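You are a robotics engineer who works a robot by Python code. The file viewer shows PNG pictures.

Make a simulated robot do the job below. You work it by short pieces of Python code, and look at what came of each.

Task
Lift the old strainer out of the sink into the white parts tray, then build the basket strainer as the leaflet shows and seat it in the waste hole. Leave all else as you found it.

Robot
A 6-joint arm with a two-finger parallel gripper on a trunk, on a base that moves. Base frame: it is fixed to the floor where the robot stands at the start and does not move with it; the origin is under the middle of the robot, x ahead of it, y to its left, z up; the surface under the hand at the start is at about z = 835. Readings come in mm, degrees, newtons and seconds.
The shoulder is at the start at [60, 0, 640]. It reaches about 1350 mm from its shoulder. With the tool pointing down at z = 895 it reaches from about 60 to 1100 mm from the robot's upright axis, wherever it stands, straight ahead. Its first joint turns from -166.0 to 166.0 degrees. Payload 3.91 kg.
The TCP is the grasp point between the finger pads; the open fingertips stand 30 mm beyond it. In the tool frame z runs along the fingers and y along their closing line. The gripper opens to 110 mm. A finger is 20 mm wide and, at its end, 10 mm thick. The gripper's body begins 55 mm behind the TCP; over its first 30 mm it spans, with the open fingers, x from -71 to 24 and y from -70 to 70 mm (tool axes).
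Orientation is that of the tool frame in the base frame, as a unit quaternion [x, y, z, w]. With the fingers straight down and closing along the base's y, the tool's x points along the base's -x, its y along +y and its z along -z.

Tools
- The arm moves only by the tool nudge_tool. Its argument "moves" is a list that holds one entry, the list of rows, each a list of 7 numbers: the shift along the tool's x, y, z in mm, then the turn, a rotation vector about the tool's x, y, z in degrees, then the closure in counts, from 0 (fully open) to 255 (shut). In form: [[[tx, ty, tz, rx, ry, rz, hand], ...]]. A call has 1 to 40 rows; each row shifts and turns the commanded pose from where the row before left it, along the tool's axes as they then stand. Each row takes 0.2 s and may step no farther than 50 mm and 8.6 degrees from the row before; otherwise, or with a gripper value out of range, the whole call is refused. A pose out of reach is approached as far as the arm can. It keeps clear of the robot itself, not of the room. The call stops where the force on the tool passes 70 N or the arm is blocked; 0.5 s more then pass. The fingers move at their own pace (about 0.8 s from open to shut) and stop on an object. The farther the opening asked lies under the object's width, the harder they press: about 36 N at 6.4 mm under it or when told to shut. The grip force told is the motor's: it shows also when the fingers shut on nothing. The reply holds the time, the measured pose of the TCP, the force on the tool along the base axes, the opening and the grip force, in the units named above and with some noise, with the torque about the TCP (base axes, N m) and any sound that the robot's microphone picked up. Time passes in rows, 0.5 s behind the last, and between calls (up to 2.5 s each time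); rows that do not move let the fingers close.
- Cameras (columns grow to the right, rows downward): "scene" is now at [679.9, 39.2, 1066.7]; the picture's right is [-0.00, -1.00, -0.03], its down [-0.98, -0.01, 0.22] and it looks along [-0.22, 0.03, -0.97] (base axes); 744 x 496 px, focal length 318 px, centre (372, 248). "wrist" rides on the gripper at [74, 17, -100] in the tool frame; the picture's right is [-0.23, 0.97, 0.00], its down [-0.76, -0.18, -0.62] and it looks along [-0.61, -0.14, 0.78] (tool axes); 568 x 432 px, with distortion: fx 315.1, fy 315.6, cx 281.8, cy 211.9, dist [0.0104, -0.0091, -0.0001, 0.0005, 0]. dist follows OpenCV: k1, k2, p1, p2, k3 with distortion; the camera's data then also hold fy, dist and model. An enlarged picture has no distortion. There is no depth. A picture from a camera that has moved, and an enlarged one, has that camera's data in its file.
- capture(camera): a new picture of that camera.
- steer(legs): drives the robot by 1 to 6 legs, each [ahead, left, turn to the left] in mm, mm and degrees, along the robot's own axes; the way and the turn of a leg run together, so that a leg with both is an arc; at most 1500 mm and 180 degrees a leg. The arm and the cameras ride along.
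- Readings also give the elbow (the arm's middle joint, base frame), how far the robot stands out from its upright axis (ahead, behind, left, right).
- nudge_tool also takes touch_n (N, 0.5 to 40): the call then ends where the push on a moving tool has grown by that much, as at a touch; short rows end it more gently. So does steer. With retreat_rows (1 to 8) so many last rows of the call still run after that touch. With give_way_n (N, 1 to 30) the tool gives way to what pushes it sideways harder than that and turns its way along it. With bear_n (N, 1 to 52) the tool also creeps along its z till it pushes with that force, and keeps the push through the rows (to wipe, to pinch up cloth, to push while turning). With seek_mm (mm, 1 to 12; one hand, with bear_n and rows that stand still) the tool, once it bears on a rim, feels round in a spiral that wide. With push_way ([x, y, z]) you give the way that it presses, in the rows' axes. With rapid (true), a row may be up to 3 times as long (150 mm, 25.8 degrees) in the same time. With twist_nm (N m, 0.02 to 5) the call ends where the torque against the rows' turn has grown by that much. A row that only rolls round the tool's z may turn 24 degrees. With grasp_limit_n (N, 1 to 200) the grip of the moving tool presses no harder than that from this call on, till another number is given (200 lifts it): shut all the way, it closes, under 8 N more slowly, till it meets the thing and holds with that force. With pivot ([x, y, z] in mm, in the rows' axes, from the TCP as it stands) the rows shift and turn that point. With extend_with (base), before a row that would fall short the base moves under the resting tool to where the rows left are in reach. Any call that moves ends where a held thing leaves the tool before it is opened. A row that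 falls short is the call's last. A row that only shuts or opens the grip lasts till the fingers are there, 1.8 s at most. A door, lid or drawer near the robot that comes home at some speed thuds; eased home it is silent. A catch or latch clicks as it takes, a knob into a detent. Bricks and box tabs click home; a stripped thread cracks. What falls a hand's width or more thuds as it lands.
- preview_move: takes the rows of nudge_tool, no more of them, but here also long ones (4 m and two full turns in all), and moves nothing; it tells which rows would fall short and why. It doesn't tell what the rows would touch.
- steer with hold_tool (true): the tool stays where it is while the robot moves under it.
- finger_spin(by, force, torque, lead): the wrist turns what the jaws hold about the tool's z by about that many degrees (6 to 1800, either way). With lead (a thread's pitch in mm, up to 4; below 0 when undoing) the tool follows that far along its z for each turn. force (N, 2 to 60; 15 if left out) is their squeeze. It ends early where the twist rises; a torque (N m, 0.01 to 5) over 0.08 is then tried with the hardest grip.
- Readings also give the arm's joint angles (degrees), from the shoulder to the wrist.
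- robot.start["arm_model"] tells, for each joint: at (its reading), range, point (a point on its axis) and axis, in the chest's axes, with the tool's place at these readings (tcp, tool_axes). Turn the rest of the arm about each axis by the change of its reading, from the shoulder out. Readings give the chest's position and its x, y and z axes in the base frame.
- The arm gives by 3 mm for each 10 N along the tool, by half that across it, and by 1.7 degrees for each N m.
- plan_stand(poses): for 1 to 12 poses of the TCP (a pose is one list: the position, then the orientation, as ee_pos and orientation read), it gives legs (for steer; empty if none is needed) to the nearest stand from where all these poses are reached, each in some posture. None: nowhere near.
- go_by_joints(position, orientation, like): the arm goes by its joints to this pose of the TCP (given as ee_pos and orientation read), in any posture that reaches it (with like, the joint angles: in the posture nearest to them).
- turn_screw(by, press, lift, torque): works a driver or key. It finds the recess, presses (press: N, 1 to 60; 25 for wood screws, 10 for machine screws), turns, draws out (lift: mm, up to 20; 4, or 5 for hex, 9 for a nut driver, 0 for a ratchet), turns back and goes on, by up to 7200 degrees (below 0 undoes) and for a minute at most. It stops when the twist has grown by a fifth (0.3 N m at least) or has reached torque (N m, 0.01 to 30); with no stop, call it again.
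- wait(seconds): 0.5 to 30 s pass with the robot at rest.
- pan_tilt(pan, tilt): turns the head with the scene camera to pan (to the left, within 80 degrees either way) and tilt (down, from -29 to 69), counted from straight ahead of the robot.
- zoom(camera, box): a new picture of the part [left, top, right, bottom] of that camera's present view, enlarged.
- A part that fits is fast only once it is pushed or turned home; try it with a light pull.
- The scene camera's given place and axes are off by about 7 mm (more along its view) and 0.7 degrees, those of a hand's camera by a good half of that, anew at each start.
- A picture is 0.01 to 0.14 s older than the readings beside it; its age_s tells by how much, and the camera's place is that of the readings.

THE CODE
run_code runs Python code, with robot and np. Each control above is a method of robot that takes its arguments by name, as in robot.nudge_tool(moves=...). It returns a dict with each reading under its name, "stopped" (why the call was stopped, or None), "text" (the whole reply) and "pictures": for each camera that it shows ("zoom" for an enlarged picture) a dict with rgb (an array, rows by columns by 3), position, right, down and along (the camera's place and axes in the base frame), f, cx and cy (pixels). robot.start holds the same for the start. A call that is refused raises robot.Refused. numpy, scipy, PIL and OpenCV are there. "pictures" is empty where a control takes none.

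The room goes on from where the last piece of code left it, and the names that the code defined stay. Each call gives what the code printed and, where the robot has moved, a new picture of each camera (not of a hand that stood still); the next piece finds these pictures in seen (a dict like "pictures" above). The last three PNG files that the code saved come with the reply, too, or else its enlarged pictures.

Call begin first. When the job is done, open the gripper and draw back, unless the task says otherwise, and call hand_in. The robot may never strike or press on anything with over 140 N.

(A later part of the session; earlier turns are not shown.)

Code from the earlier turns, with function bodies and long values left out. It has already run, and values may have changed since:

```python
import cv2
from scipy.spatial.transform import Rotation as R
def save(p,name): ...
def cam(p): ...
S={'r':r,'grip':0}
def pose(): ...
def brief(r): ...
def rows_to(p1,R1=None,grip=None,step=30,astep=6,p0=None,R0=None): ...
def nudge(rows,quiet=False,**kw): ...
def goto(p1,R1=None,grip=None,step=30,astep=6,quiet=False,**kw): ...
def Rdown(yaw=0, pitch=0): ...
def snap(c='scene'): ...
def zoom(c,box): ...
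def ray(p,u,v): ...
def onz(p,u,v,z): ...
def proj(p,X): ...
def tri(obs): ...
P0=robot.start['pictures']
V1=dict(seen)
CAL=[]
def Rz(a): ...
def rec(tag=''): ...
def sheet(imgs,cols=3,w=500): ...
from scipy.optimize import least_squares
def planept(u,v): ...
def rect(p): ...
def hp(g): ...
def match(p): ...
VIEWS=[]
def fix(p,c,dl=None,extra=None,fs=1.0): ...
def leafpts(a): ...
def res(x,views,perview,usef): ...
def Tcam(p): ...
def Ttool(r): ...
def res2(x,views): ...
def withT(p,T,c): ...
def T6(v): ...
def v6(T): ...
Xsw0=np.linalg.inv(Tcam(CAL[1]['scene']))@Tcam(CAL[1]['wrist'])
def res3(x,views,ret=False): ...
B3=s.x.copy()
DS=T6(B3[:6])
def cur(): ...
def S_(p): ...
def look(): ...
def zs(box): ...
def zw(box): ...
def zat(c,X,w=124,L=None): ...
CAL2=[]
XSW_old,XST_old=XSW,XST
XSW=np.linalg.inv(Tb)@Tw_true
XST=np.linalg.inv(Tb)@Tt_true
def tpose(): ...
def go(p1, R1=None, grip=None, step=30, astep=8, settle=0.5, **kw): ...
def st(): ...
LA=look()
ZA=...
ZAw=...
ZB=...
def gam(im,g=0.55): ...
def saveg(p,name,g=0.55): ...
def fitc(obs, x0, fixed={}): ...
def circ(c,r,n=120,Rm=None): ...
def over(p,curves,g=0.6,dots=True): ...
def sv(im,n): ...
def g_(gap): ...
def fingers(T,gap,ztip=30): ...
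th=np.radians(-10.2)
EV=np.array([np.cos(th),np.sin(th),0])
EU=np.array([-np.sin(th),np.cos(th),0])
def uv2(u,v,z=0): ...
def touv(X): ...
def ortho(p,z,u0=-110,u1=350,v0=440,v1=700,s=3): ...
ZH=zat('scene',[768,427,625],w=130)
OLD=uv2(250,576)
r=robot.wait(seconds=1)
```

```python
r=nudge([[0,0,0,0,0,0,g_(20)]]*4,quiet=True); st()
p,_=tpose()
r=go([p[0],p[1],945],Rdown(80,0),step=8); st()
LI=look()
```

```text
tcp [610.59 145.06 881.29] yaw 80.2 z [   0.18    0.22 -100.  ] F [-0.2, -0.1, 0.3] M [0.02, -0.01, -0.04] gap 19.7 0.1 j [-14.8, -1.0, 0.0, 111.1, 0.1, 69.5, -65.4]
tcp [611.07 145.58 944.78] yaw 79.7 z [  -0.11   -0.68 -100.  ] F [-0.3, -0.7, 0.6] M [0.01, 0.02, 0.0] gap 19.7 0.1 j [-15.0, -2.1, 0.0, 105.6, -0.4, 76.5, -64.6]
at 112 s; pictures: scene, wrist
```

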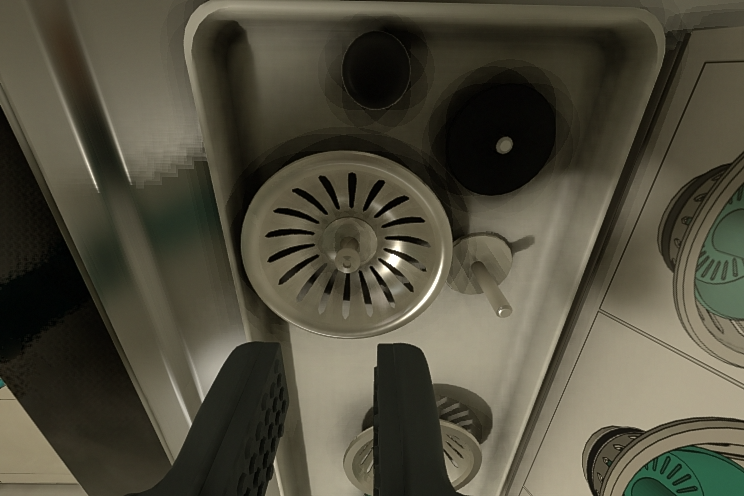

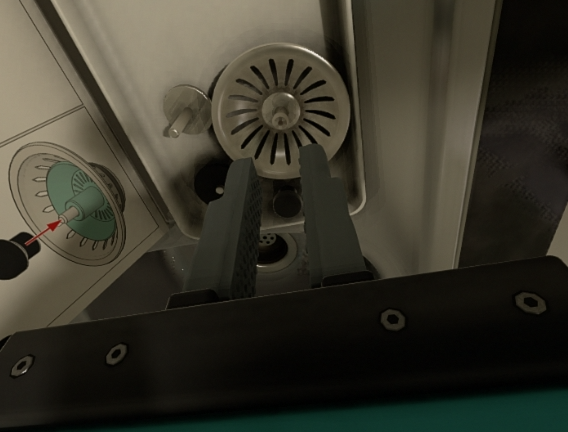

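```python
def Ttrue(): return cur()@XST
def servo(target,pt=(0,0,30),R1=None,tol=0.2,n=6,gain=1.0,verbose=True,axes=(1,1,1),rtol=0.25,**kw):
    # bring tool-frame point pt to target (base), orientation R1
    target=np.array(target,float);pt=np.array(pt,float)
    for i in range(n+1):
        T=Ttrue();Rc=R.from_matrix(T[:3,:3]);e=(target-(T[:3,3]+Rc.apply(pt)))*axes
        rv=(Rc.inv()*R1).as_rotvec() if R1 is not None else np.zeros(3)
        if verbose: print('  err',e,np.degrees(rv))
        if (np.linalg.norm(e[:2])<tol and abs(e[2])<2*tol and np.degrees(np.linalg.norm(rv))<2*rtol) or i==n: return e
        if np.degrees(np.linalg.norm(rv))<rtol: rv=np.zeros(3)
        d=Rc.inv().apply(e)*gain-np.cross(rv,pt)
        r=nudge([[*map(float,d),*map(float,np.degrees(rv)),S['grip']]],quiet=True,**kw)
        if r['stopped']: print('STOPPED',r['stopped']); return e
        S['r']=robot.wait(seconds=0.5)
STEM=np.array([666.3,121.1,874.3])
RY=Rdown(168,0)
r=go([660,121,935],RY,grip=g_(18),step=15); st()
r=go([666.3,121.1,915],RY,step=10); 
servo([666.3,121.1,885],R1=RY); st()
L=look();a=zat('scene',STEM,w=124,L=L);b=zat('wrist',STEM,w=95,L=L)
sv(over(a,[circ(STEM,2,30),circ(STEM-[0,0,1],3,30)]),'z1.png');sv(over(b,[circ(STEM,2,30),circ(STEM-[0,0,1],3,30)]),'z2.png')
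```

```text
tcp [659.47 121.23 935.87] yaw 168.2 z [  -0.42    0.17 -100.  ] F [-0.5, 0.4, -0.1] M [0.0, -0.02, -0.02] gap 18.3 0.0 j [-11.4, 2.0, 0.0, 102.0, 0.2, 76.0, -156.8]
  err [-0.05  0.14 -0.28] [-0.05  0.24  0.17]
tcp [666.47 120.91 915.28] yaw 168.2 z [  -0.39    0.17 -100.  ] F [0.9, 0.1, 0.8] M [0.02, 0.01, -0.04] gap 18.3 0.1 j [-11.2, 3.0, 0.0, 103.1, 0.2, 73.9, -156.9]
at 117 s; pictures: scene, wrist, z1.png, z2.png
```

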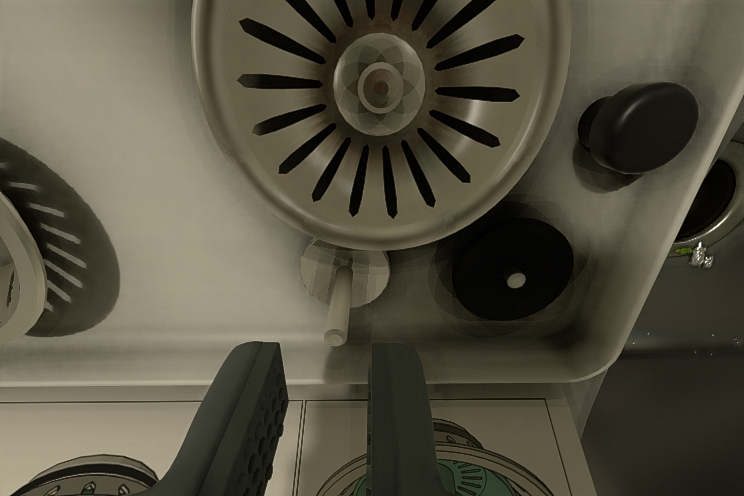

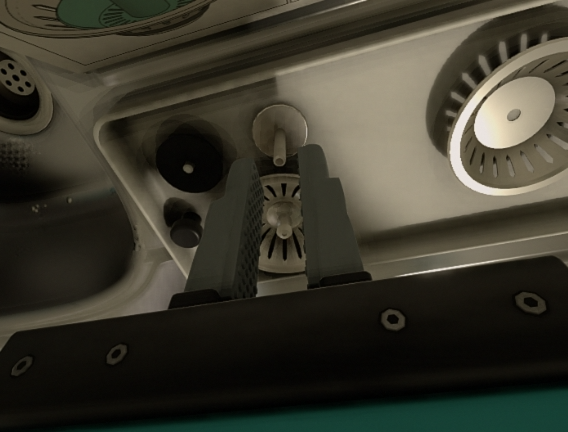

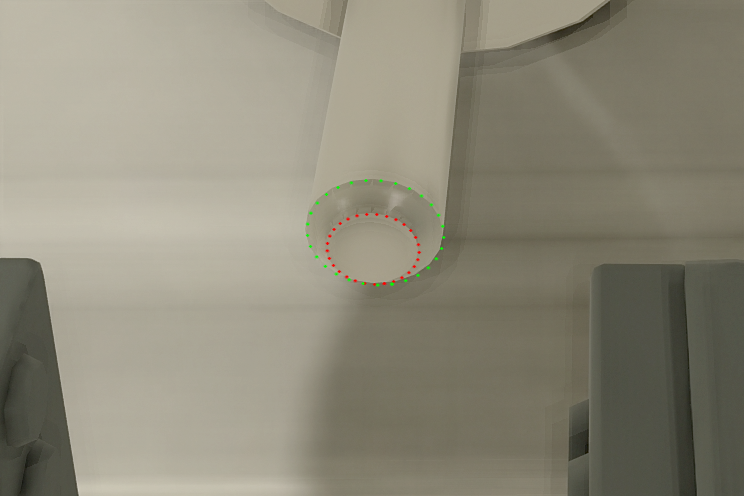

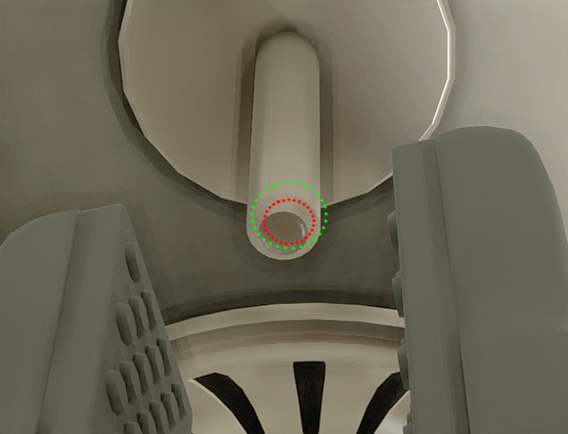

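```python
LJ=L; ZJs,ZJw=a,b
pg=np.array([672.13,175.85,853.4]); bh=np.array([620.2,2,840.7])
c1=zat('wrist',pg,w=95,L=L); c2=zat('wrist',bh,w=95,L=L); c3=zat('scene',pg,w=124,L=L)
sv(sheet([over(c1,[circ(pg,2.8,30)]),over(c2,[circ(bh,3.5,30)])],2,568),'z1.png'); sv(over(c3,[circ(pg,2.8,30)]),'z2.png')
print(tri([(ZA['stem'],340,404),(ZB['stem'],366,426),(a,372,253)]))
sv(over(ZAw['stem'],[circ(STEM,2,30),circ(STEM-[0,0,1],3,30)]),'z3.png')
```

```text
(array([666.5 , 121.  , 874.24]), [0.045441684714398675, 0.022703684133203957, 0.044607228068815494])
at 117 s; pictures: z1.png, z2.png, z3.png
```

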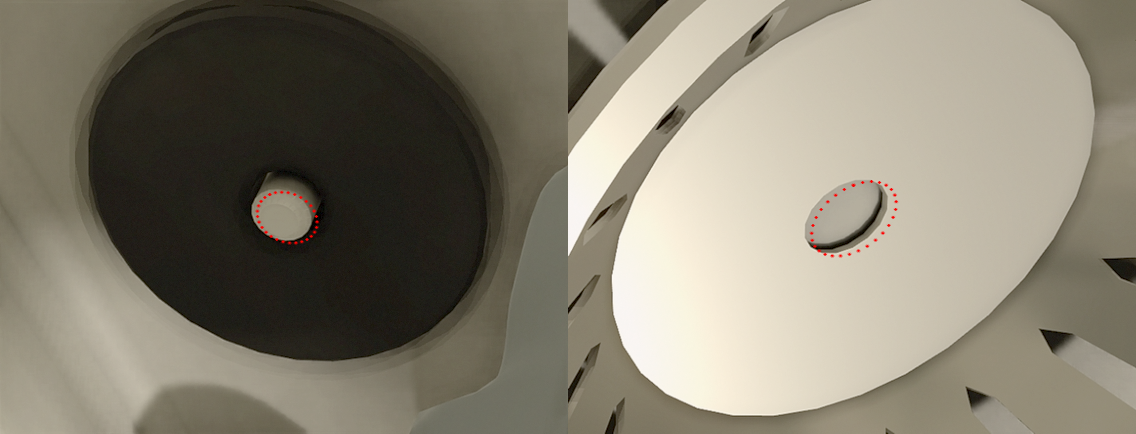

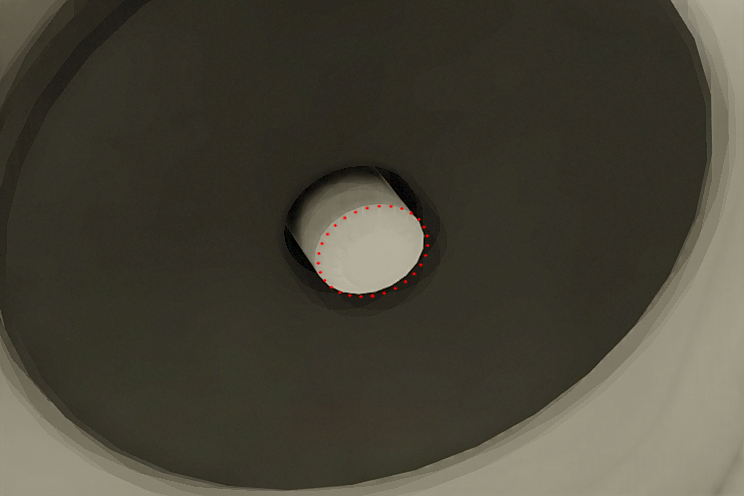

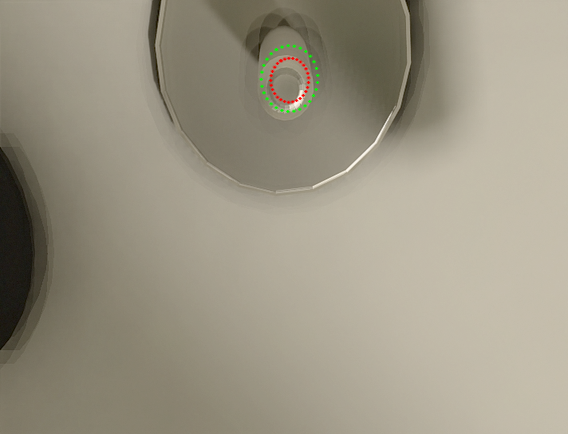

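```python
TIP=[(ZJs,ZJw,LJ)]
for yaw,z in ((80,915),(20,935),(125,912)):
    r=go([666.3,121.1,z],Rdown(yaw,0),step=10)
    L=look();a=zat('scene',STEM,w=124,L=L);b=zat('wrist',STEM,w=95,L=L);TIP.append((a,b,L))
def crop(p,X,h=60,s=3,g=0.6):
    u,v=proj(p,X)[0];u0,v0=int(round(u))-h,int(round(v))-h
    im=cv2.copyMakeBorder(gam(p['rgb'],g),h*4,h*4,h*4,h*4,cv2.BORDER_CONSTANT)[v0+4*h:v0+6*h,u0+4*h:u0+6*h]
    im=cv2.resize(im,None,fx=s,fy=s,interpolation=cv2.INTER_CUBIC)
    for k in range(0,2*h):
        if (u0+k)%20==0: cv2.line(im,(k*s+s//2,0),(k*s+s//2,8),(255,0,0));cv2.putText(im,str(u0+k),(k*s-10,20),0,0.35,(255,0,0))
        if (v0+k)%20==0: cv2.line(im,(0,k*s+s//2),(8,k*s+s//2),(255,0,0));cv2.putText(im,str(v0+k),(10,k*s+5),0,0.35,(255,0,0))
    cv2.drawMarker(im,(int((u-u0+.5)*s),int((v-v0+.5)*s)),(0,255,0),cv2.MARKER_CROSS,8)
    return im
sv(sheet([crop(t[0],STEM) for t in TIP]+[crop(t[1],STEM) for t in TIP],4,360),'z1.png')
for t in TIP: print(proj(t[0],STEM),proj(t[1],STEM))
```

```text
[[372.72 249.18]] [[288.51 221.4 ]]
[[372.84 250.4 ]] [[289.26 219.07]]
[[377.06 250.5 ]] [[286.86 217.26]]
[[375.72 251.1 ]] [[284.37 219.82]]
at 127 s; pictures: scene, wrist, z1.png
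```

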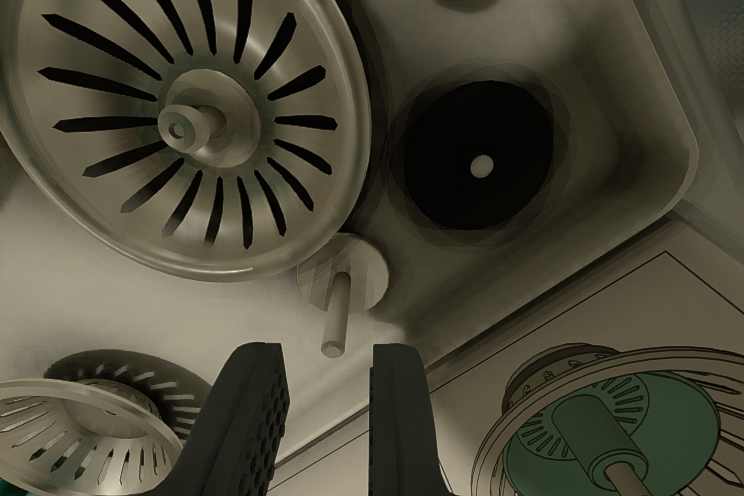

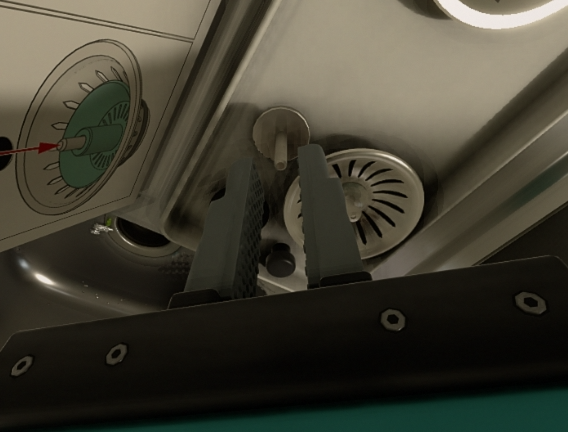

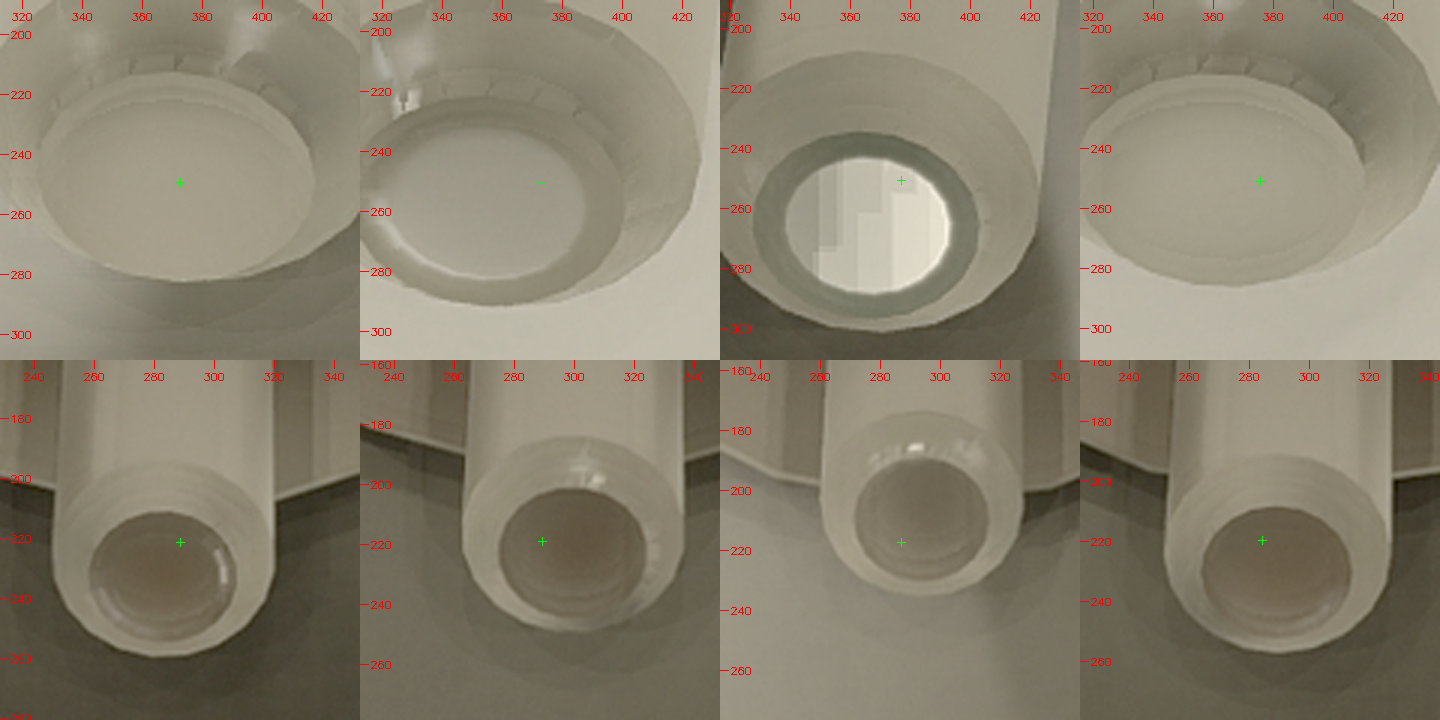

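```python
sp=[(371.5,247),(355,256.5),(365.3,265.7),(363,250.5)];wp=[(283,232.3),(299.5,223),(293.7,209.6),(289,230.4)]
def adj(p,d):
    T=Tcam(p)@T6(d);q=dict(p);q['position']=T[:3,3].copy();q['right'],q['down'],q['along']=T[:3,:3].T.copy();return q
LV=[]
for c,p,m,k in VIEWS:
    if c=='scene': LV.append((S_(p),m))
    elif k<100: LV.append((withT(p,Tcam(CAL[k]['scene'])@Xsw0@T6(B3[6:12]),'wrist'),m))
for d in CAL2:
    for q in (S_(d['scene']),withT(d['wrist'],Tcam(d['scene'])@XSW_old,'wrist')):
        m=match(q)
        if len(m)>20: LV.append((q,m))
NEAR=[(t[0],sp[i],1.0) for i,t in enumerate(TIP)]+[(t[1],wp[i],1.0) for i,t in enumerate(TIP)]+[(ZA['stem'],(340,402),2.),(ZB['stem'],(366,425),2.),(ZAw['stem'],(285.5,89.5),1.5)]
def res4(x,ret=False):
    X=leafpts(x[12:23]);out=[];D={'scene':x[:6],'wrist':x[6:12]}
    for q,m in LV:
        e=proj(adj(q,D[q['cam']]),X[m[:,0].astype(int)])-m[:,1:]
        out.append(round(float(np.median(np.linalg.norm(e,axis=1))),2) if ret else (e/0.3).ravel()*min(1,np.sqrt(10/len(m))))
    for q,uv,sg in NEAR:
        e=proj(adj(q,D[q['cam']]),STEM+x[23:26])[0]-uv
        out.append(np.round(e,1).tolist() if ret else e/sg)
    return out if ret else np.concatenate(out)
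x0=np.zeros(26);x0[12:23]=B3[12:23]
s=least_squares(res4,x0,loss='soft_l1',f_scale=2);print(s.cost,s.x[:6],s.x[6:12],STEM+s.x[23:26]);print(res4(s.x,True))
print('sigma',np.sqrt(np.diag(np.linalg.inv(s.jac.T@s.jac)))[[0,1,2,3,4,5,6,7,8,9,10,11,23,24,25]])
B4=s.x.copy()
```

```text
87.38948370584859 [ 0.06 -0.06  0.04 -0.01  0.    0.01] [ 0.15  0.04  0.1   0.01 -0.03  0.02] [665.63 121.45 874.85]
[0.08, 0.13, 0.03, 0.16, 0.13, 0.22, 0.09, 0.28, 0.07, 0.15, 0.11, 0.25, 0.17, 0.15, 0.24, 0.13, 0.08, 0.15, 0.11, 0.23, 0.09, 0.11, [2.6, -0.4], [-2.2, 0.1], [-0.7, -0.3], [0.6, -0.3], [4.0, 0.4], [-1.8, -0.3], [-2.9, 3.5], [0.6, -1.0], [-0.3, 0.9], [-0.1, 4.3], [2.8, -1.2]]
sigma [0.05 0.08 0.07 0.01 0.01 0.01 0.1  0.11 0.12 0.02 0.02 0.02 0.03 0.04
 0.11]
at 127 s; pictures: none, as the robot has not moved
```

```python
DS=DS@T6(B4[:6]); XSW=XSW@T6(B4[6:12]); STEM=STEM+B4[23:26]
RY=Rdown(168,0)
r=go([STEM[0],STEM[1],912],RY,step=10)
servo([STEM[0],STEM[1],880],R1=RY)
r=go([STEM[0],STEM[1],890],RY,step=3,touch_n=4)
servo([STEM[0],STEM[1],860],R1=RY,n=3,tol=0.25); st()
r=nudge([[0,0,0,0,0,0,255]]*4,grasp_limit_n=20,quiet=True); st()
```

```text
err [ 0.26 -0.57 -2.21] [-0.28 -0.06 -0.02]
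  err [-0.17  0.39  0.34] [ 0.26 -0.01 -0.02]
  err [-0.27  0.28  0.34] [ 0.26 -0.01 -0.02]
  err [-0.13 -0.31 -0.41] [-0.2   0.04 -0.02]
  err [ 0.18  0.09 -0.2 ] [-0.2   0.04 -0.02]
  err [ 0.18  0.09 -0.2 ] [-0.2   0.04 -0.02]
  err [ 0.28 -0.51  1.1 ] [-0.2   0.04 -0.02]
  err [-0.81  0.59 -0.2 ] [-0.2   0.05 -0.02]
  err [ 0.28 -0.21 -0.  ] [-0.2   0.04 -0.02]
  err [ 0.18 -0.21 -0.  ] [-0.2   0.04 -0.02]
  err [-0.42  0.39  0.3 ] [-0.2   0.04 -0.02]
tcp [666.05 120.96 889.7 ] yaw 168.0 z [   0.      0.36 -100.  ] F [0.1, -0.9, 0.4] M [0.01, -0.02, -0.01] gap 18.3 0.0 j [-11.2, 3.4, 0.0, 105.3, 0.2, 71.0, -156.8]
tcp [666.23 120.79 890.4 ] yaw 168.0 z [  -0.04    0.14 -100.  ] F [0.7, -0.5, 0.8] M [0.0, -0.02, 0.02] gap 4.8 22.1 j [-11.2, 3.4, 0.0, 105.3, 0.1, 71.2, -156.7]
at 142 s; pictures: scene, wrist
```

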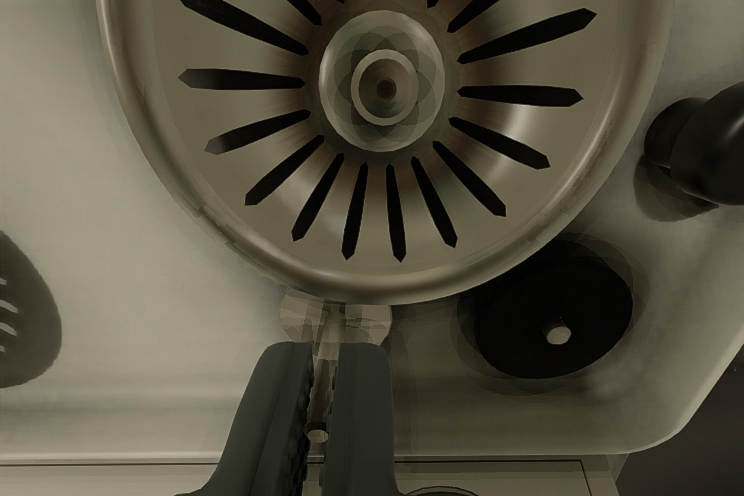

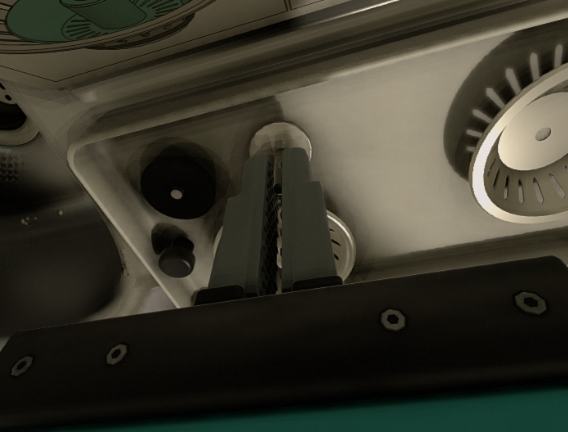

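```python
ASM=uv2(178,622); print(ASM)
p,_=tpose()
r=go([p[0],p[1],897],RY,step=3); st()
r=go([ASM[0],ASM[1],897],RY,step=8); st()
r=go([ASM[0],ASM[1],888],RY,step=0.8,touch_n=2.5); S['r']=robot.wait(seconds=0.5); st()
```

```text
[643.69  65.04   0.  ]
tcp [665.95 121.09 896.84] yaw 168.0 z [   0.02    0.12 -100.  ] F [0.8, -0.7, -1.3] M [-0.02, 0.01, -0.01] gap 4.8 22.5 j [-11.3, 3.2, 0.0, 104.8, 0.1, 71.8, -156.7]
tcp [643.65  65.39 895.94] yaw 168.0 z [   0.01    0.14 -100.  ] F [-0.3, 0.1, -0.3] M [0.01, -0.02, 0.02] gap 4.8 22.3 j [-6.4, 0.4, 0.0, 108.1, 0.1, 71.3, -161.6]
STOPPED stopped in row 10: the force on the tool changed by as much as was asked; the commanded pose now lies on the row's line, as far along as the tool got
{'clock': 148.4, 'ee_pos': [644.4, 64.6, 889.6], 'orientation': [0.994, -0.106, 0.0, 0.0], 'ft_force': [0.2, -0.6, 1.2], 'torque': [0.0, 0.0, -0.02], 'finger_gap': 4.8, 'gripper_force': 22.6, 'stopped': "stopped in row 10: the force on the tool changed by as much as was asked; the commanded pose now lies on the row's line, as far along as the tool got"}
["joints allow a turn about the tool's z of: [330.0, -10.0]", "stopped in row 10: the force on the tool changed by as much as was asked; the commanded pose now lies on the row's line, as far along as the tool got"]
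tcp [643.45  65.39 890.54] yaw 168.0 z [   0.01    0.06 -100.  ] F [0.8, -1.3, 1.0] M [-0.01, -0.02, -0.02] gap 4.8 22.3 j [-6.4, 0.5, 0.0, 108.5, 0.1, 70.8, -161.6]
at 149 s; pictures: scene, wrist
```

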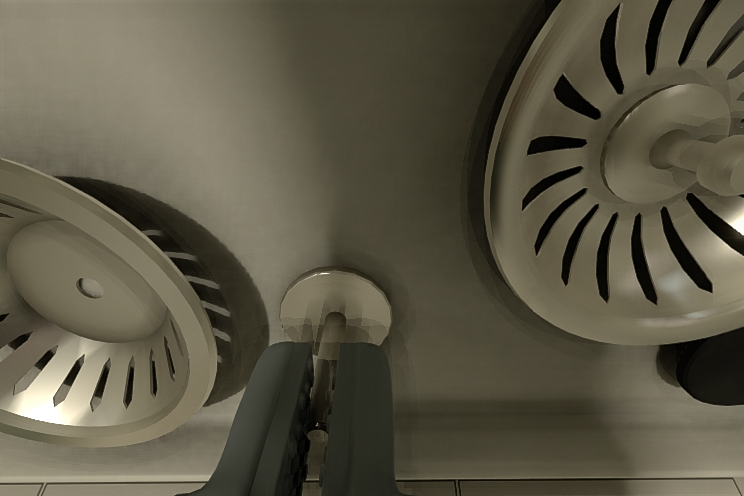

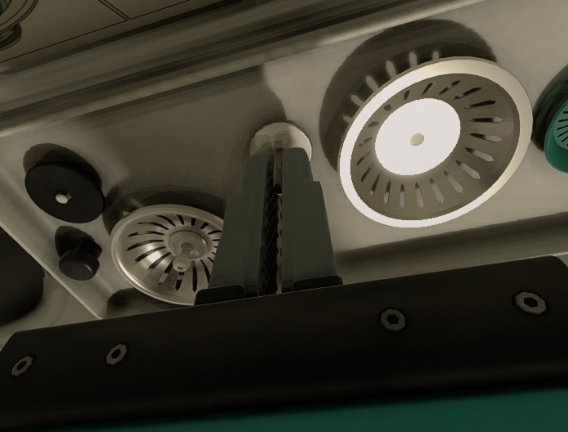

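```python
r=nudge([[0,0,0,0,0,0,g_(18)]]*4,quiet=True)
r=go([ASM[0],ASM[1],916],RY,step=5); st()
def both(X,ws=124,ww=95):
    L=look();return zat('scene',X,w=ws,L=L),zat('wrist',X,w=ww,L=L),L
G_=np.array([643.0,65.9,874.9])
a,b,L=both(G_)
sv(sheet([crop(a,G_,80,3),crop(b,G_,80,3)],2,480),'z1.png')
```

```text
tcp [643.53  64.48 916.39] yaw 168.0 z [  -0.08    0.03 -100.  ] F [0.4, -0.5, -0.7] M [-0.01, 0.0, -0.01] gap 18.9 0.0 j [-6.3, -0.1, 0.0, 106.4, 0.1, 73.5, -161.7]
at 152 s; pictures: scene, wrist, z1.png
```

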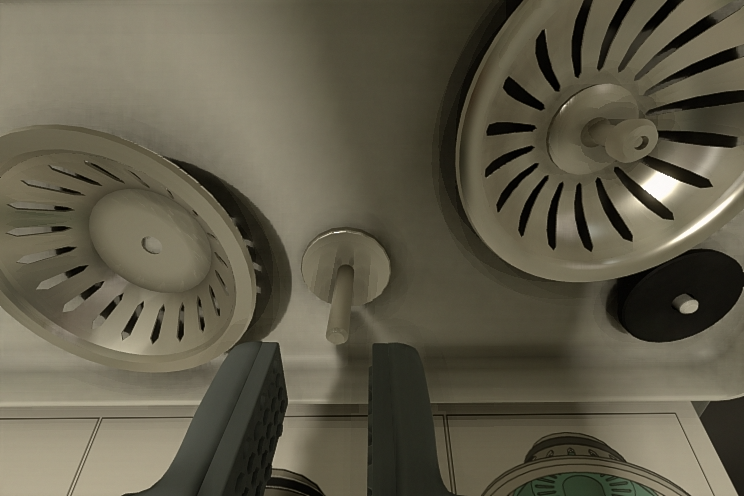

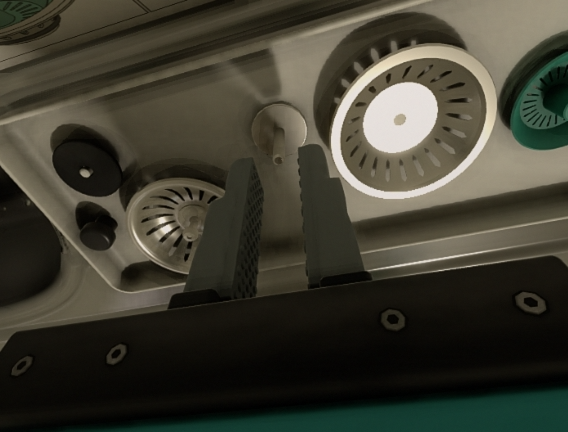

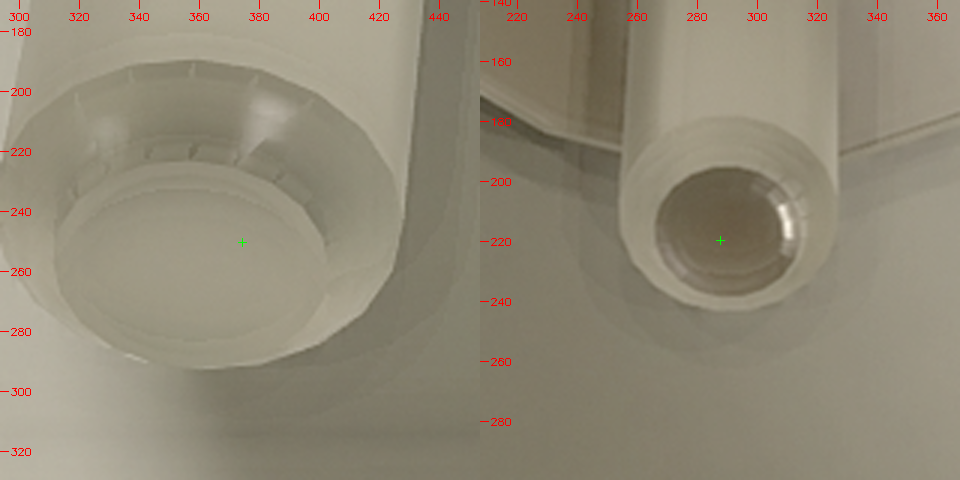

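```python
STEM,e=tri([(a,357,257.5),(b,290.5,216.7)]);print(STEM,e,touv(STEM))
def yaw_now():
    M=Ttrue()[:3,:3];return np.degrees(np.arctan2(-M[1,0],-M[0,0]))
def turn_to(yaw,cur_yaw,pos):
    n=int(np.ceil(abs(yaw-cur_yaw)/120))
    for k in range(1,n+1): r=go(pos,Rdown(cur_yaw+(yaw-cur_yaw)*k/n,0),astep=8,settle=0)
    S['r']=robot.wait(seconds=0.5)
r=go([590,110,965],RY,step=20)
turn_to(-145,168,[590,110,965]); st()
RY=Rdown(-145,0); SEAL=np.array([671.8,176,850.2])
r=go([SEAL[0],SEAL[1],930],RY,grip=g_(44),step=15)
r=go([SEAL[0],SEAL[1],905],RY,step=8); st()
a,b,L=both(SEAL,250,130)
cs=lambda c:[circ(c,19),circ(c-[0,0,3],19),circ(c,3.5,40)]
sv(over(a,cs(SEAL)),'z1.png');sv(over(b,cs(SEAL)),'z2.png')
```

```text
[643.16  65.33 875.1 ] [0.22416855050357412, 0.22416855050353243] [178.19 621.43]
tcp [591.14 110.53 964.96] yaw -144.9 z [  -0.16    0.   -100.  ] F [-0.2, -0.2, -0.3] M [0.02, 0.03, 0.01] gap 18.9 0.0 j [-11.8, -5.0, 0.0, 106.4, 0.0, 78.6, 156.7]
tcp [671.3  175.61 905.58] yaw -144.9 z [  -0.28   -0.07 -100.  ] F [-0.7, -0.7, 0.3] M [0.01, -0.02, 0.03] gap 43.9 0.1 j [-16.0, 4.8, 0.0, 102.0, 0.0, 73.2, 161.0]
at 169 s; pictures: scene, wrist, z1.png, z2.png
```

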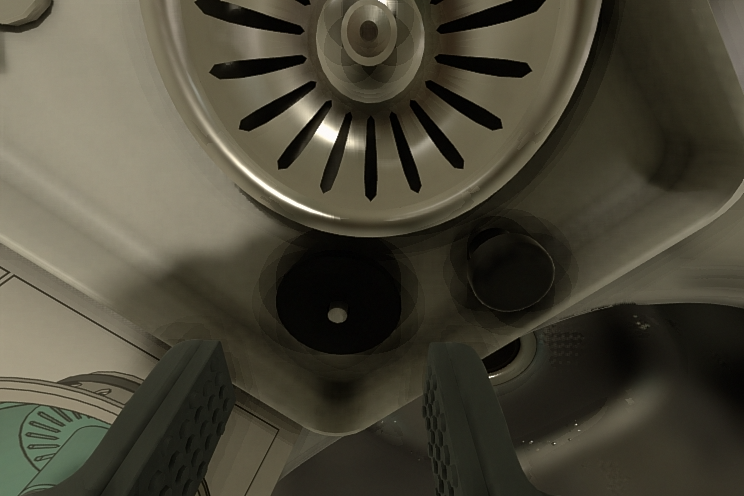

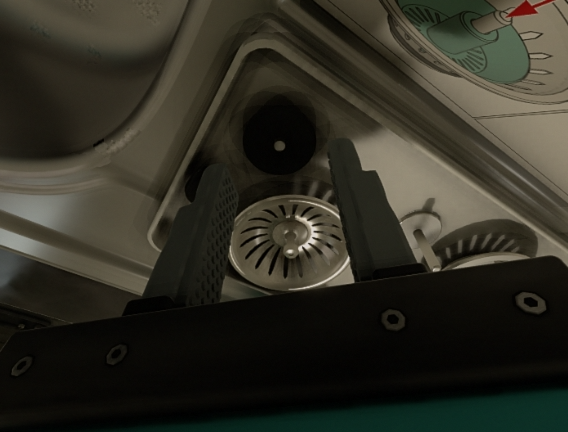

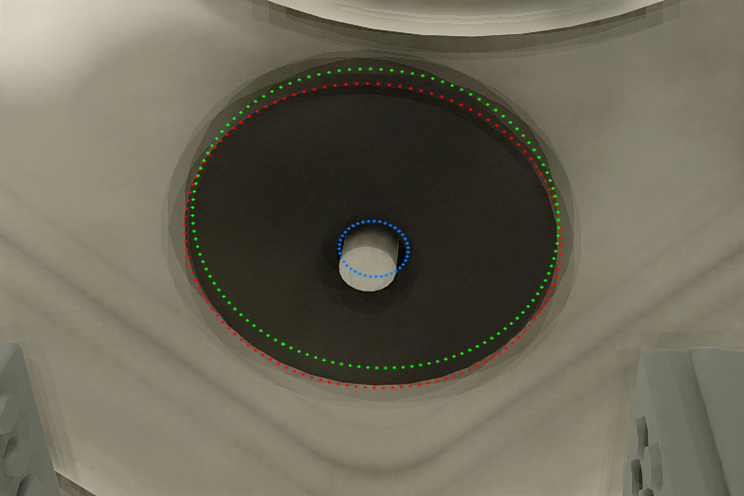

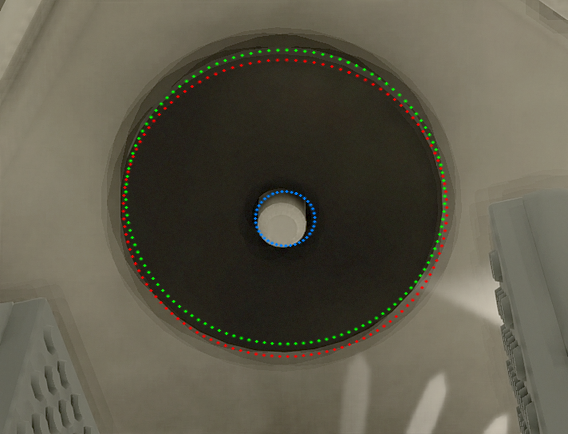

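```python
servo([SEAL[0],SEAL[1],868],R1=RY,n=2,tol=0.35)
r=go([SEAL[0],SEAL[1],874.5],RY,step=2,touch_n=3); st()
if not r['stopped']:
    e=servo([SEAL[0],SEAL[1],844.5],R1=RY,n=4,tol=0.3,gain=0.8); st()
    r=nudge([[0,0,0,0,0,0,255]]*6,grasp_limit_n=12); st()
```

```text
err [ 0.58  0.41 -7.58] [-0.06  0.15  0.09]
  err [-0.32 -0.19 -0.28] [-0.06  0.15  0.09]
  err [0.37 0.4  1.01] [-0.06  0.14  0.09]
tcp [671.79 176.09 874.63] yaw -145.4 z [   0.32    0.34 -100.  ] F [0.3, -0.5, 0.2] M [0.0, -0.01, 0.03] gap 43.9 0.1 j [-16.0, 5.4, 0.0, 104.6, 0.2, 69.6, 161.4]
  err [-0.09 -0.2  -0.13] [-0.06 -0.26 -0.41]
tcp [671.79 176.09 874.63] yaw -145.4 z [   0.32    0.34 -100.  ] F [0.3, -0.5, 0.2] M [0.0, -0.01, 0.03] gap 43.9 0.1 j [-16.0, 5.4, 0.0, 104.6, 0.2, 69.6, 161.4]
{'clock': 176.3, 'ee_pos': [672.1, 175.7, 873.7], 'orientation': [0.955, 0.297, 0.001, -0.001], 'ft_force': [0.2, -0.6, -0.1], 'torque': [0.0, 0.01, -0.01], 'finger_gap': 37.7, 'gripper_force': 9.9, 'stopped': None}
['mean force: [0.0, -0.17, 0.11]', "joints allow a turn about the tool's z of: [10.0, -330.0]"]
tcp [672.01 176.14 874.44] yaw -145.4 z [   0.06    0.16 -100.  ] F [0.2, -0.6, -0.1] M [0.0, 0.01, -0.01] gap 37.7 9.9 j [-16.0, 5.5, 0.0, 104.5, 0.1, 69.8, 161.5]
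at 176 s; pictures: scene, wrist
```

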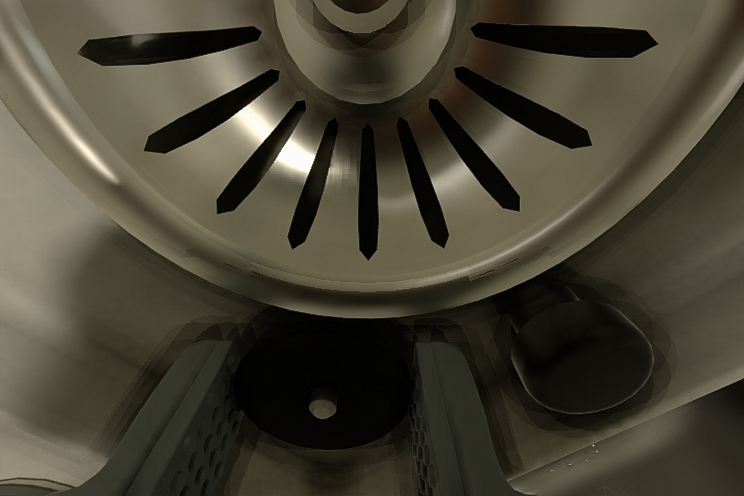

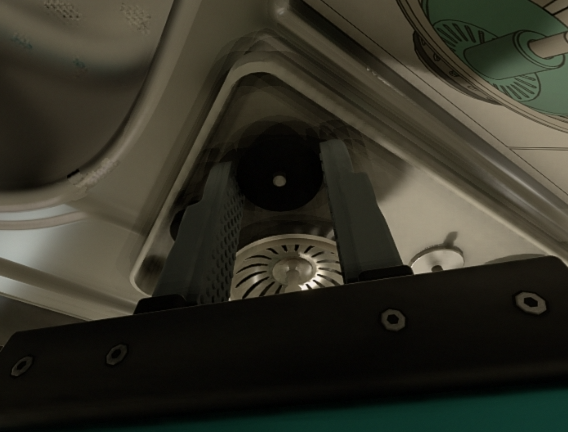

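```python
p,_=tpose()
r=go([p[0],p[1],886],None,step=1.5,touch_n=5); st()
r=go([p[0],p[1],925],None,step=8); 
RY=Rdown(-120,0)
r=go([STEM[0],STEM[1],925],RY,step=12); st()
T=Ttrue(); tw=lambda T,x: T[:3,:3]@np.array(x,float)+T[:3,3]
hs=np.array([0,0,24.5]);c=tw(T,hs)
a,b,L=both(c,300,150)
sv(over(a,cs(c),0.45),'z1.png');sv(over(b,cs(c),0.45),'z2.png')
```

```text
tcp [672.02 176.04 885.94] yaw -145.4 z [   0.06    0.16 -100.  ] F [0.0, 0.2, -0.2] M [0.01, 0.01, -0.02] gap 37.7 10.3 j [-16.0, 5.2, 0.0, 103.6, 0.1, 71.0, 161.5]
tcp [642.07  65.13 924.46] yaw -120.0 z [   0.21    0.08 -100.  ] F [0.1, -0.3, -0.5] M [-0.02, -0.03, -0.01] gap 37.7 10.2 j [-6.4, -0.4, 0.0, 105.9, 0.1, 74.2, 126.4]
at 184 s; pictures: scene, wrist, z1.png, z2.png
```

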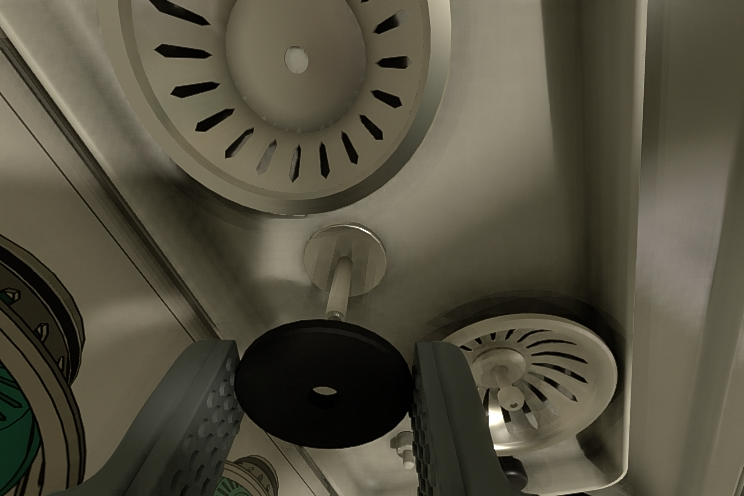

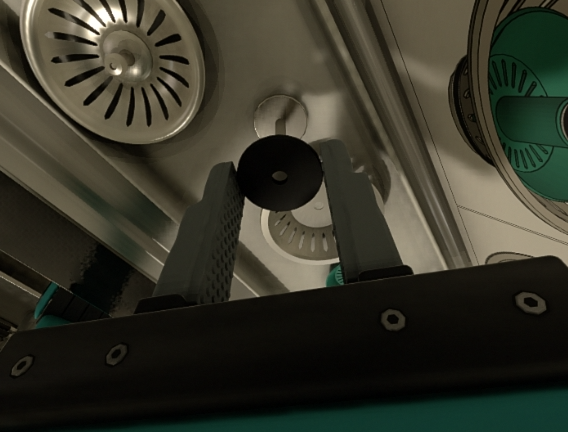

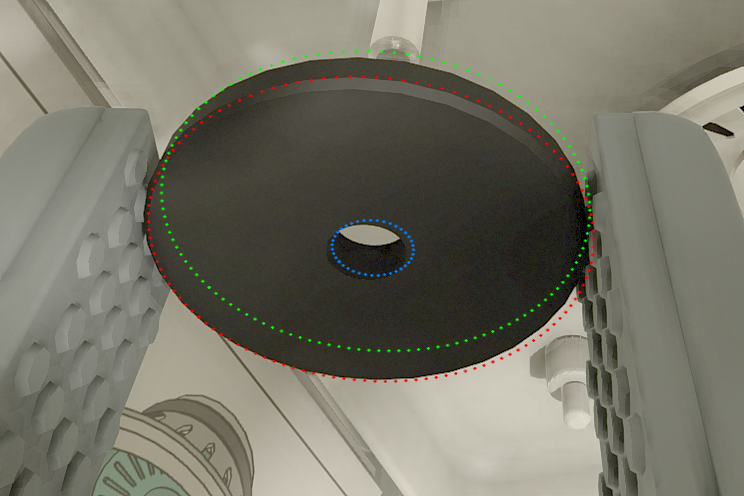

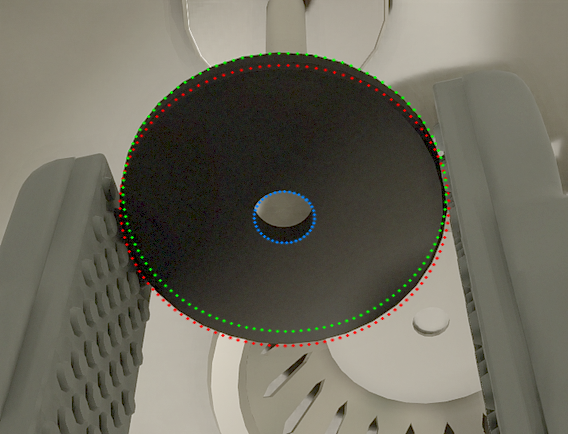

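```python
hb=np.array([0.15,0.15,27.5])
r=go([STEM[0],STEM[1],STEM[2]+27.5+4],RY,step=4)
servo([STEM[0],STEM[1],STEM[2]+1.5],pt=hb,R1=RY,n=6,tol=0.25,gain=0.7); st()
T=Ttrue();c=tw(T,hb-[0,0,3])
a,b,L=both(c,124,95)
sv(over(a,[circ(STEM,2,30),circ(c,3.5,30)],0.45),'z1.png');sv(over(b,[circ(STEM,2,30),circ(c,3.5,30)],0.45),'z2.png')
```

```text
err [-0.78 -0.17 -2.75] [ 0.08 -0.1  -0.03]
  err [-0.28 -0.07 -0.56] [ 0.08 -0.1  -0.03]
  err [-0.28 -0.07 -0.55] [ 0.08 -0.1  -0.03]
  err [ 0.22  0.13 -0.36] [ 0.09 -0.1  -0.03]
tcp [642.68  65.12 904.46] yaw -120.0 z [   0.22    0.08 -100.  ] F [-0.5, -1.2, 0.3] M [0.02, 0.0, -0.01] gap 37.7 10.0 j [-6.4, 0.1, 0.0, 107.5, 0.1, 72.2, 126.4]
at 189 s; pictures: scene, wrist, z1.png, z2.png
```

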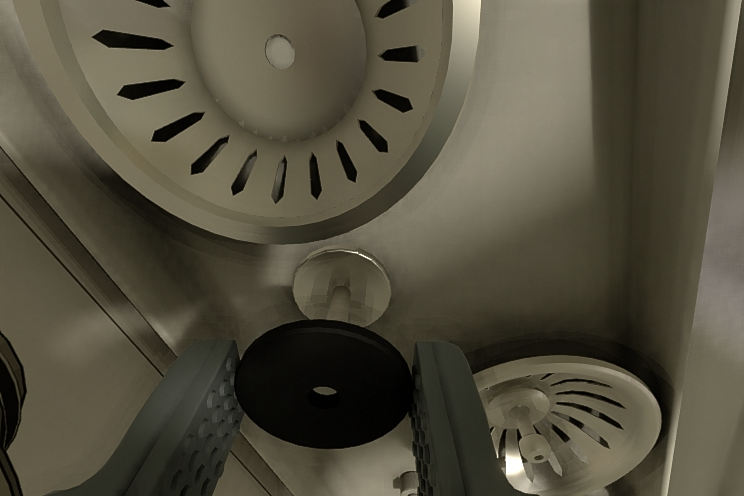

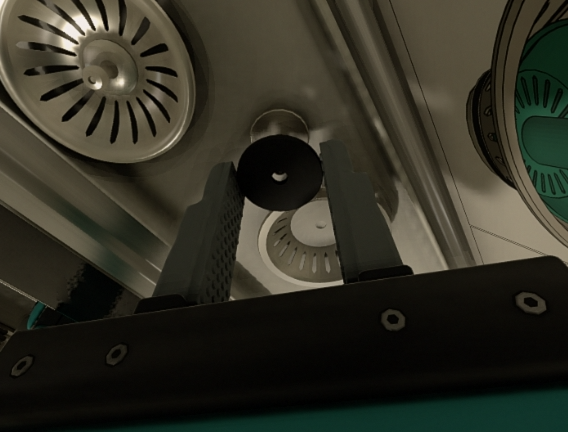

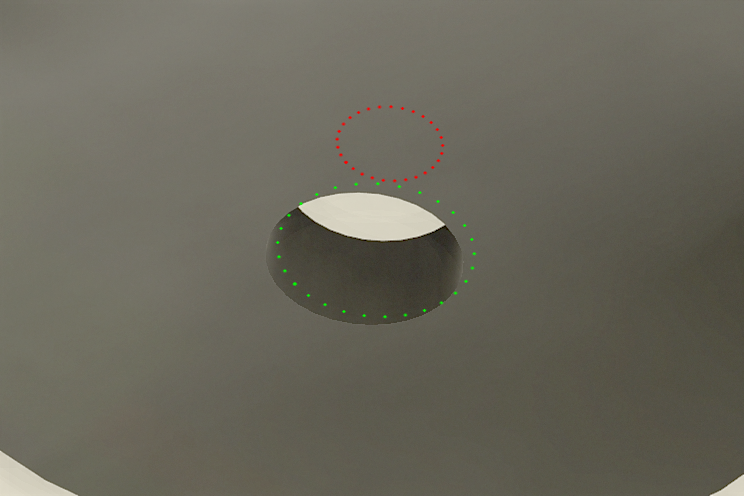

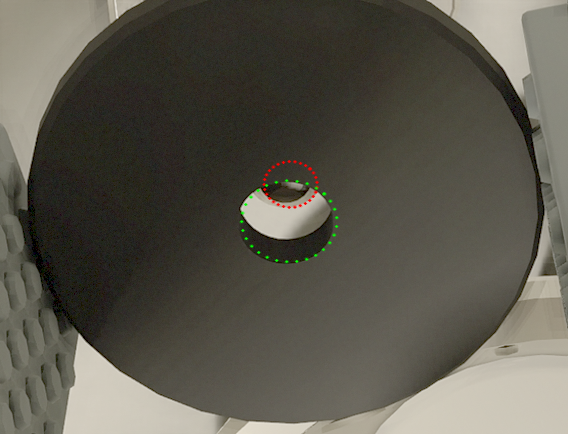

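```python
r=nudge([[0.2,0,0.8,0,0,0,255]]+[[0,0,0.8,0,0,0,255]]*11,touch_n=2,quiet=True); print(r['stopped']); S['r']=robot.wait(seconds=0.5); st()
T=Ttrue();c=tw(T,hb-[0,0,3])
a,b,L=both(c,200,110)
sv(over(a,[circ(STEM,2,30)],0.45),'z1.png');sv(over(b,[circ(STEM,2,30)],0.45),'z2.png')
```

```text
None
tcp [642.78  65.02 895.26] yaw -120.0 z [   0.21    0.08 -100.  ] F [0.1, -0.2, 0.0] M [0.01, 0.03, -0.01] gap 37.7 10.5 j [-6.3, 0.3, 0.0, 108.3, 0.1, 71.2, 126.4]
at 192 s; pictures: scene, wrist, z1.png, z2.png
```

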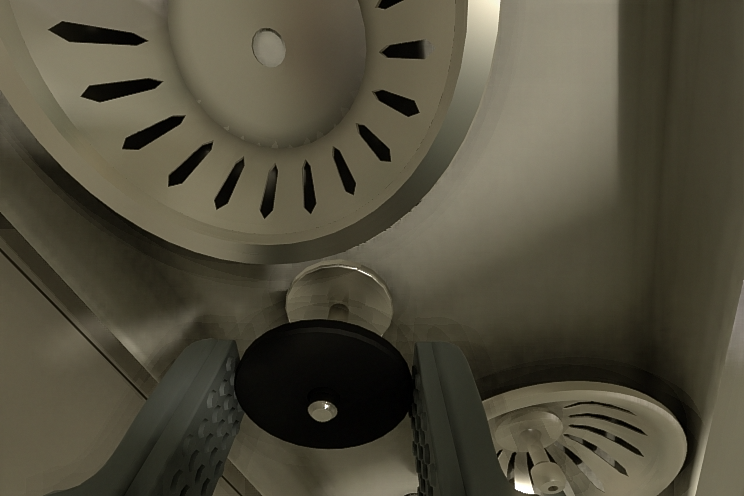

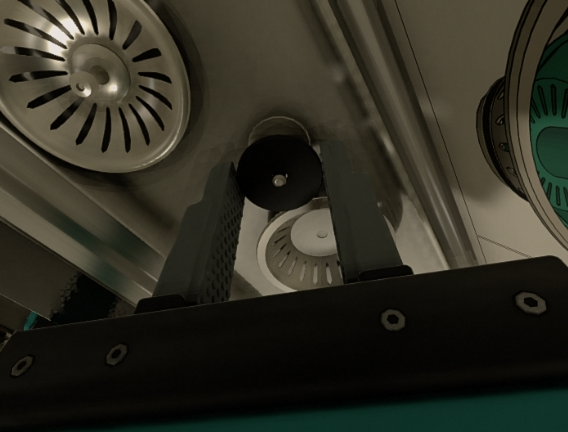

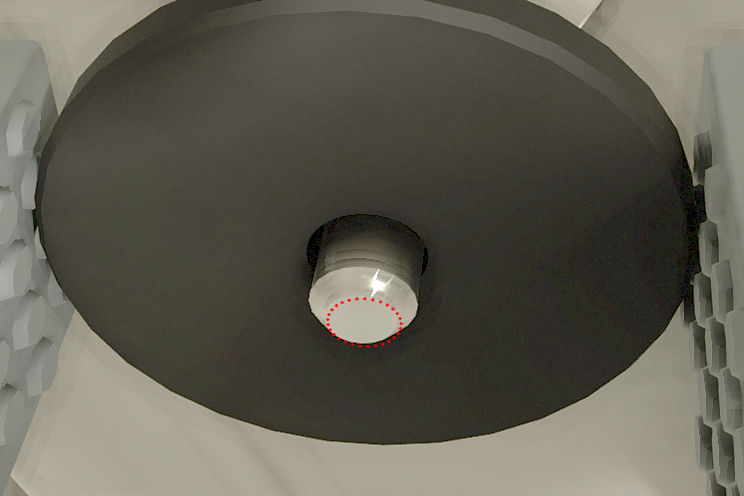

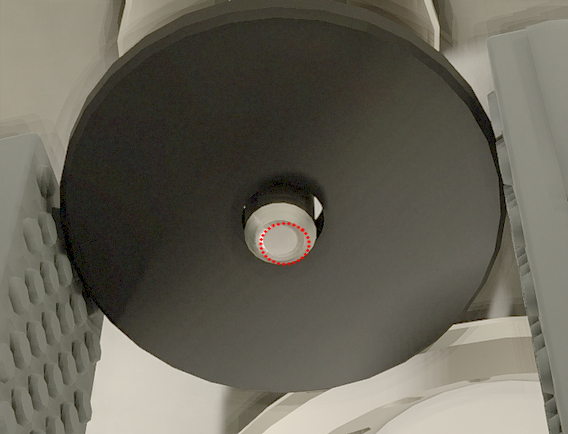

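```python
r=go([642.8,65.1,870.2],None,step=1.5,touch_n=2.5); S['r']=robot.wait(seconds=0.5); st()
r=nudge([[0,0,0,0,0,0,g_(46)]]*4,quiet=True); st()
p,_=tpose()
r=go([p[0],p[1],918],None,step=5); st()
a,b,L=both([STEM[0],STEM[1],858],200,110)
cs2=[circ([STEM[0],STEM[1],845],19),circ(STEM,2,30)]
sv(over(a,cs2,0.55),'z1.png');sv(over(b,cs2,0.55),'z2.png')
```

```text
STOPPED stopped in row 17: the force on the tool changed by as much as was asked; the commanded pose now lies on the row's line, as far along as the tool got
{'clock': 195.9, 'ee_pos': [642.0, 66.3, 870.2], 'orientation': [0.866, 0.5, 0.001, -0.001], 'ft_force': [0.6, -0.3, -0.1], 'torque': [0.02, 0.0, 0.01], 'finger_gap': 37.3, 'gripper_force': 10.2, 'stopped': "stopped in row 17: the force on the tool changed by as much as was asked; the commanded pose now lies on the row's line, as far along as the tool got"}
["joints allow a turn about the tool's z of: [40.0, -290.0]", "stopped in row 17: the force on the tool changed by as much as was asked; the commanded pose now lies on the row's line, as far along as the tool got"]
tcp [642.6   64.92 870.18] yaw -120.1 z [   0.22    0.11 -100.  ] F [1.0, 0.1, 1.1] M [0.0, 0.02, 0.01] gap 37.3 10.7 j [-6.3, 0.9, 0.0, 110.3, 0.1, 68.5, 126.4]
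tcp [642.88  64.92 870.25] yaw -120.1 z [   0.08    0.14 -100.  ] F [-0.1, 0.2, 0.1] M [0.0, 0.04, 0.0] gap 46.3 0.1 j [-6.3, 1.0, 0.0, 110.2, 0.1, 68.6, 126.4]
tcp [642.67  65.32 917.34] yaw -120.1 z [   0.13    0.1  -100.  ] F [-0.2, 0.2, 0.0] M [0.04, 0.03, -0.03] gap 46.3 0.0 j [-6.4, -0.2, 0.0, 106.4, 0.1, 73.6, 126.5]
at 201 s; pictures: scene, wrist, z1.png, z2.png
```

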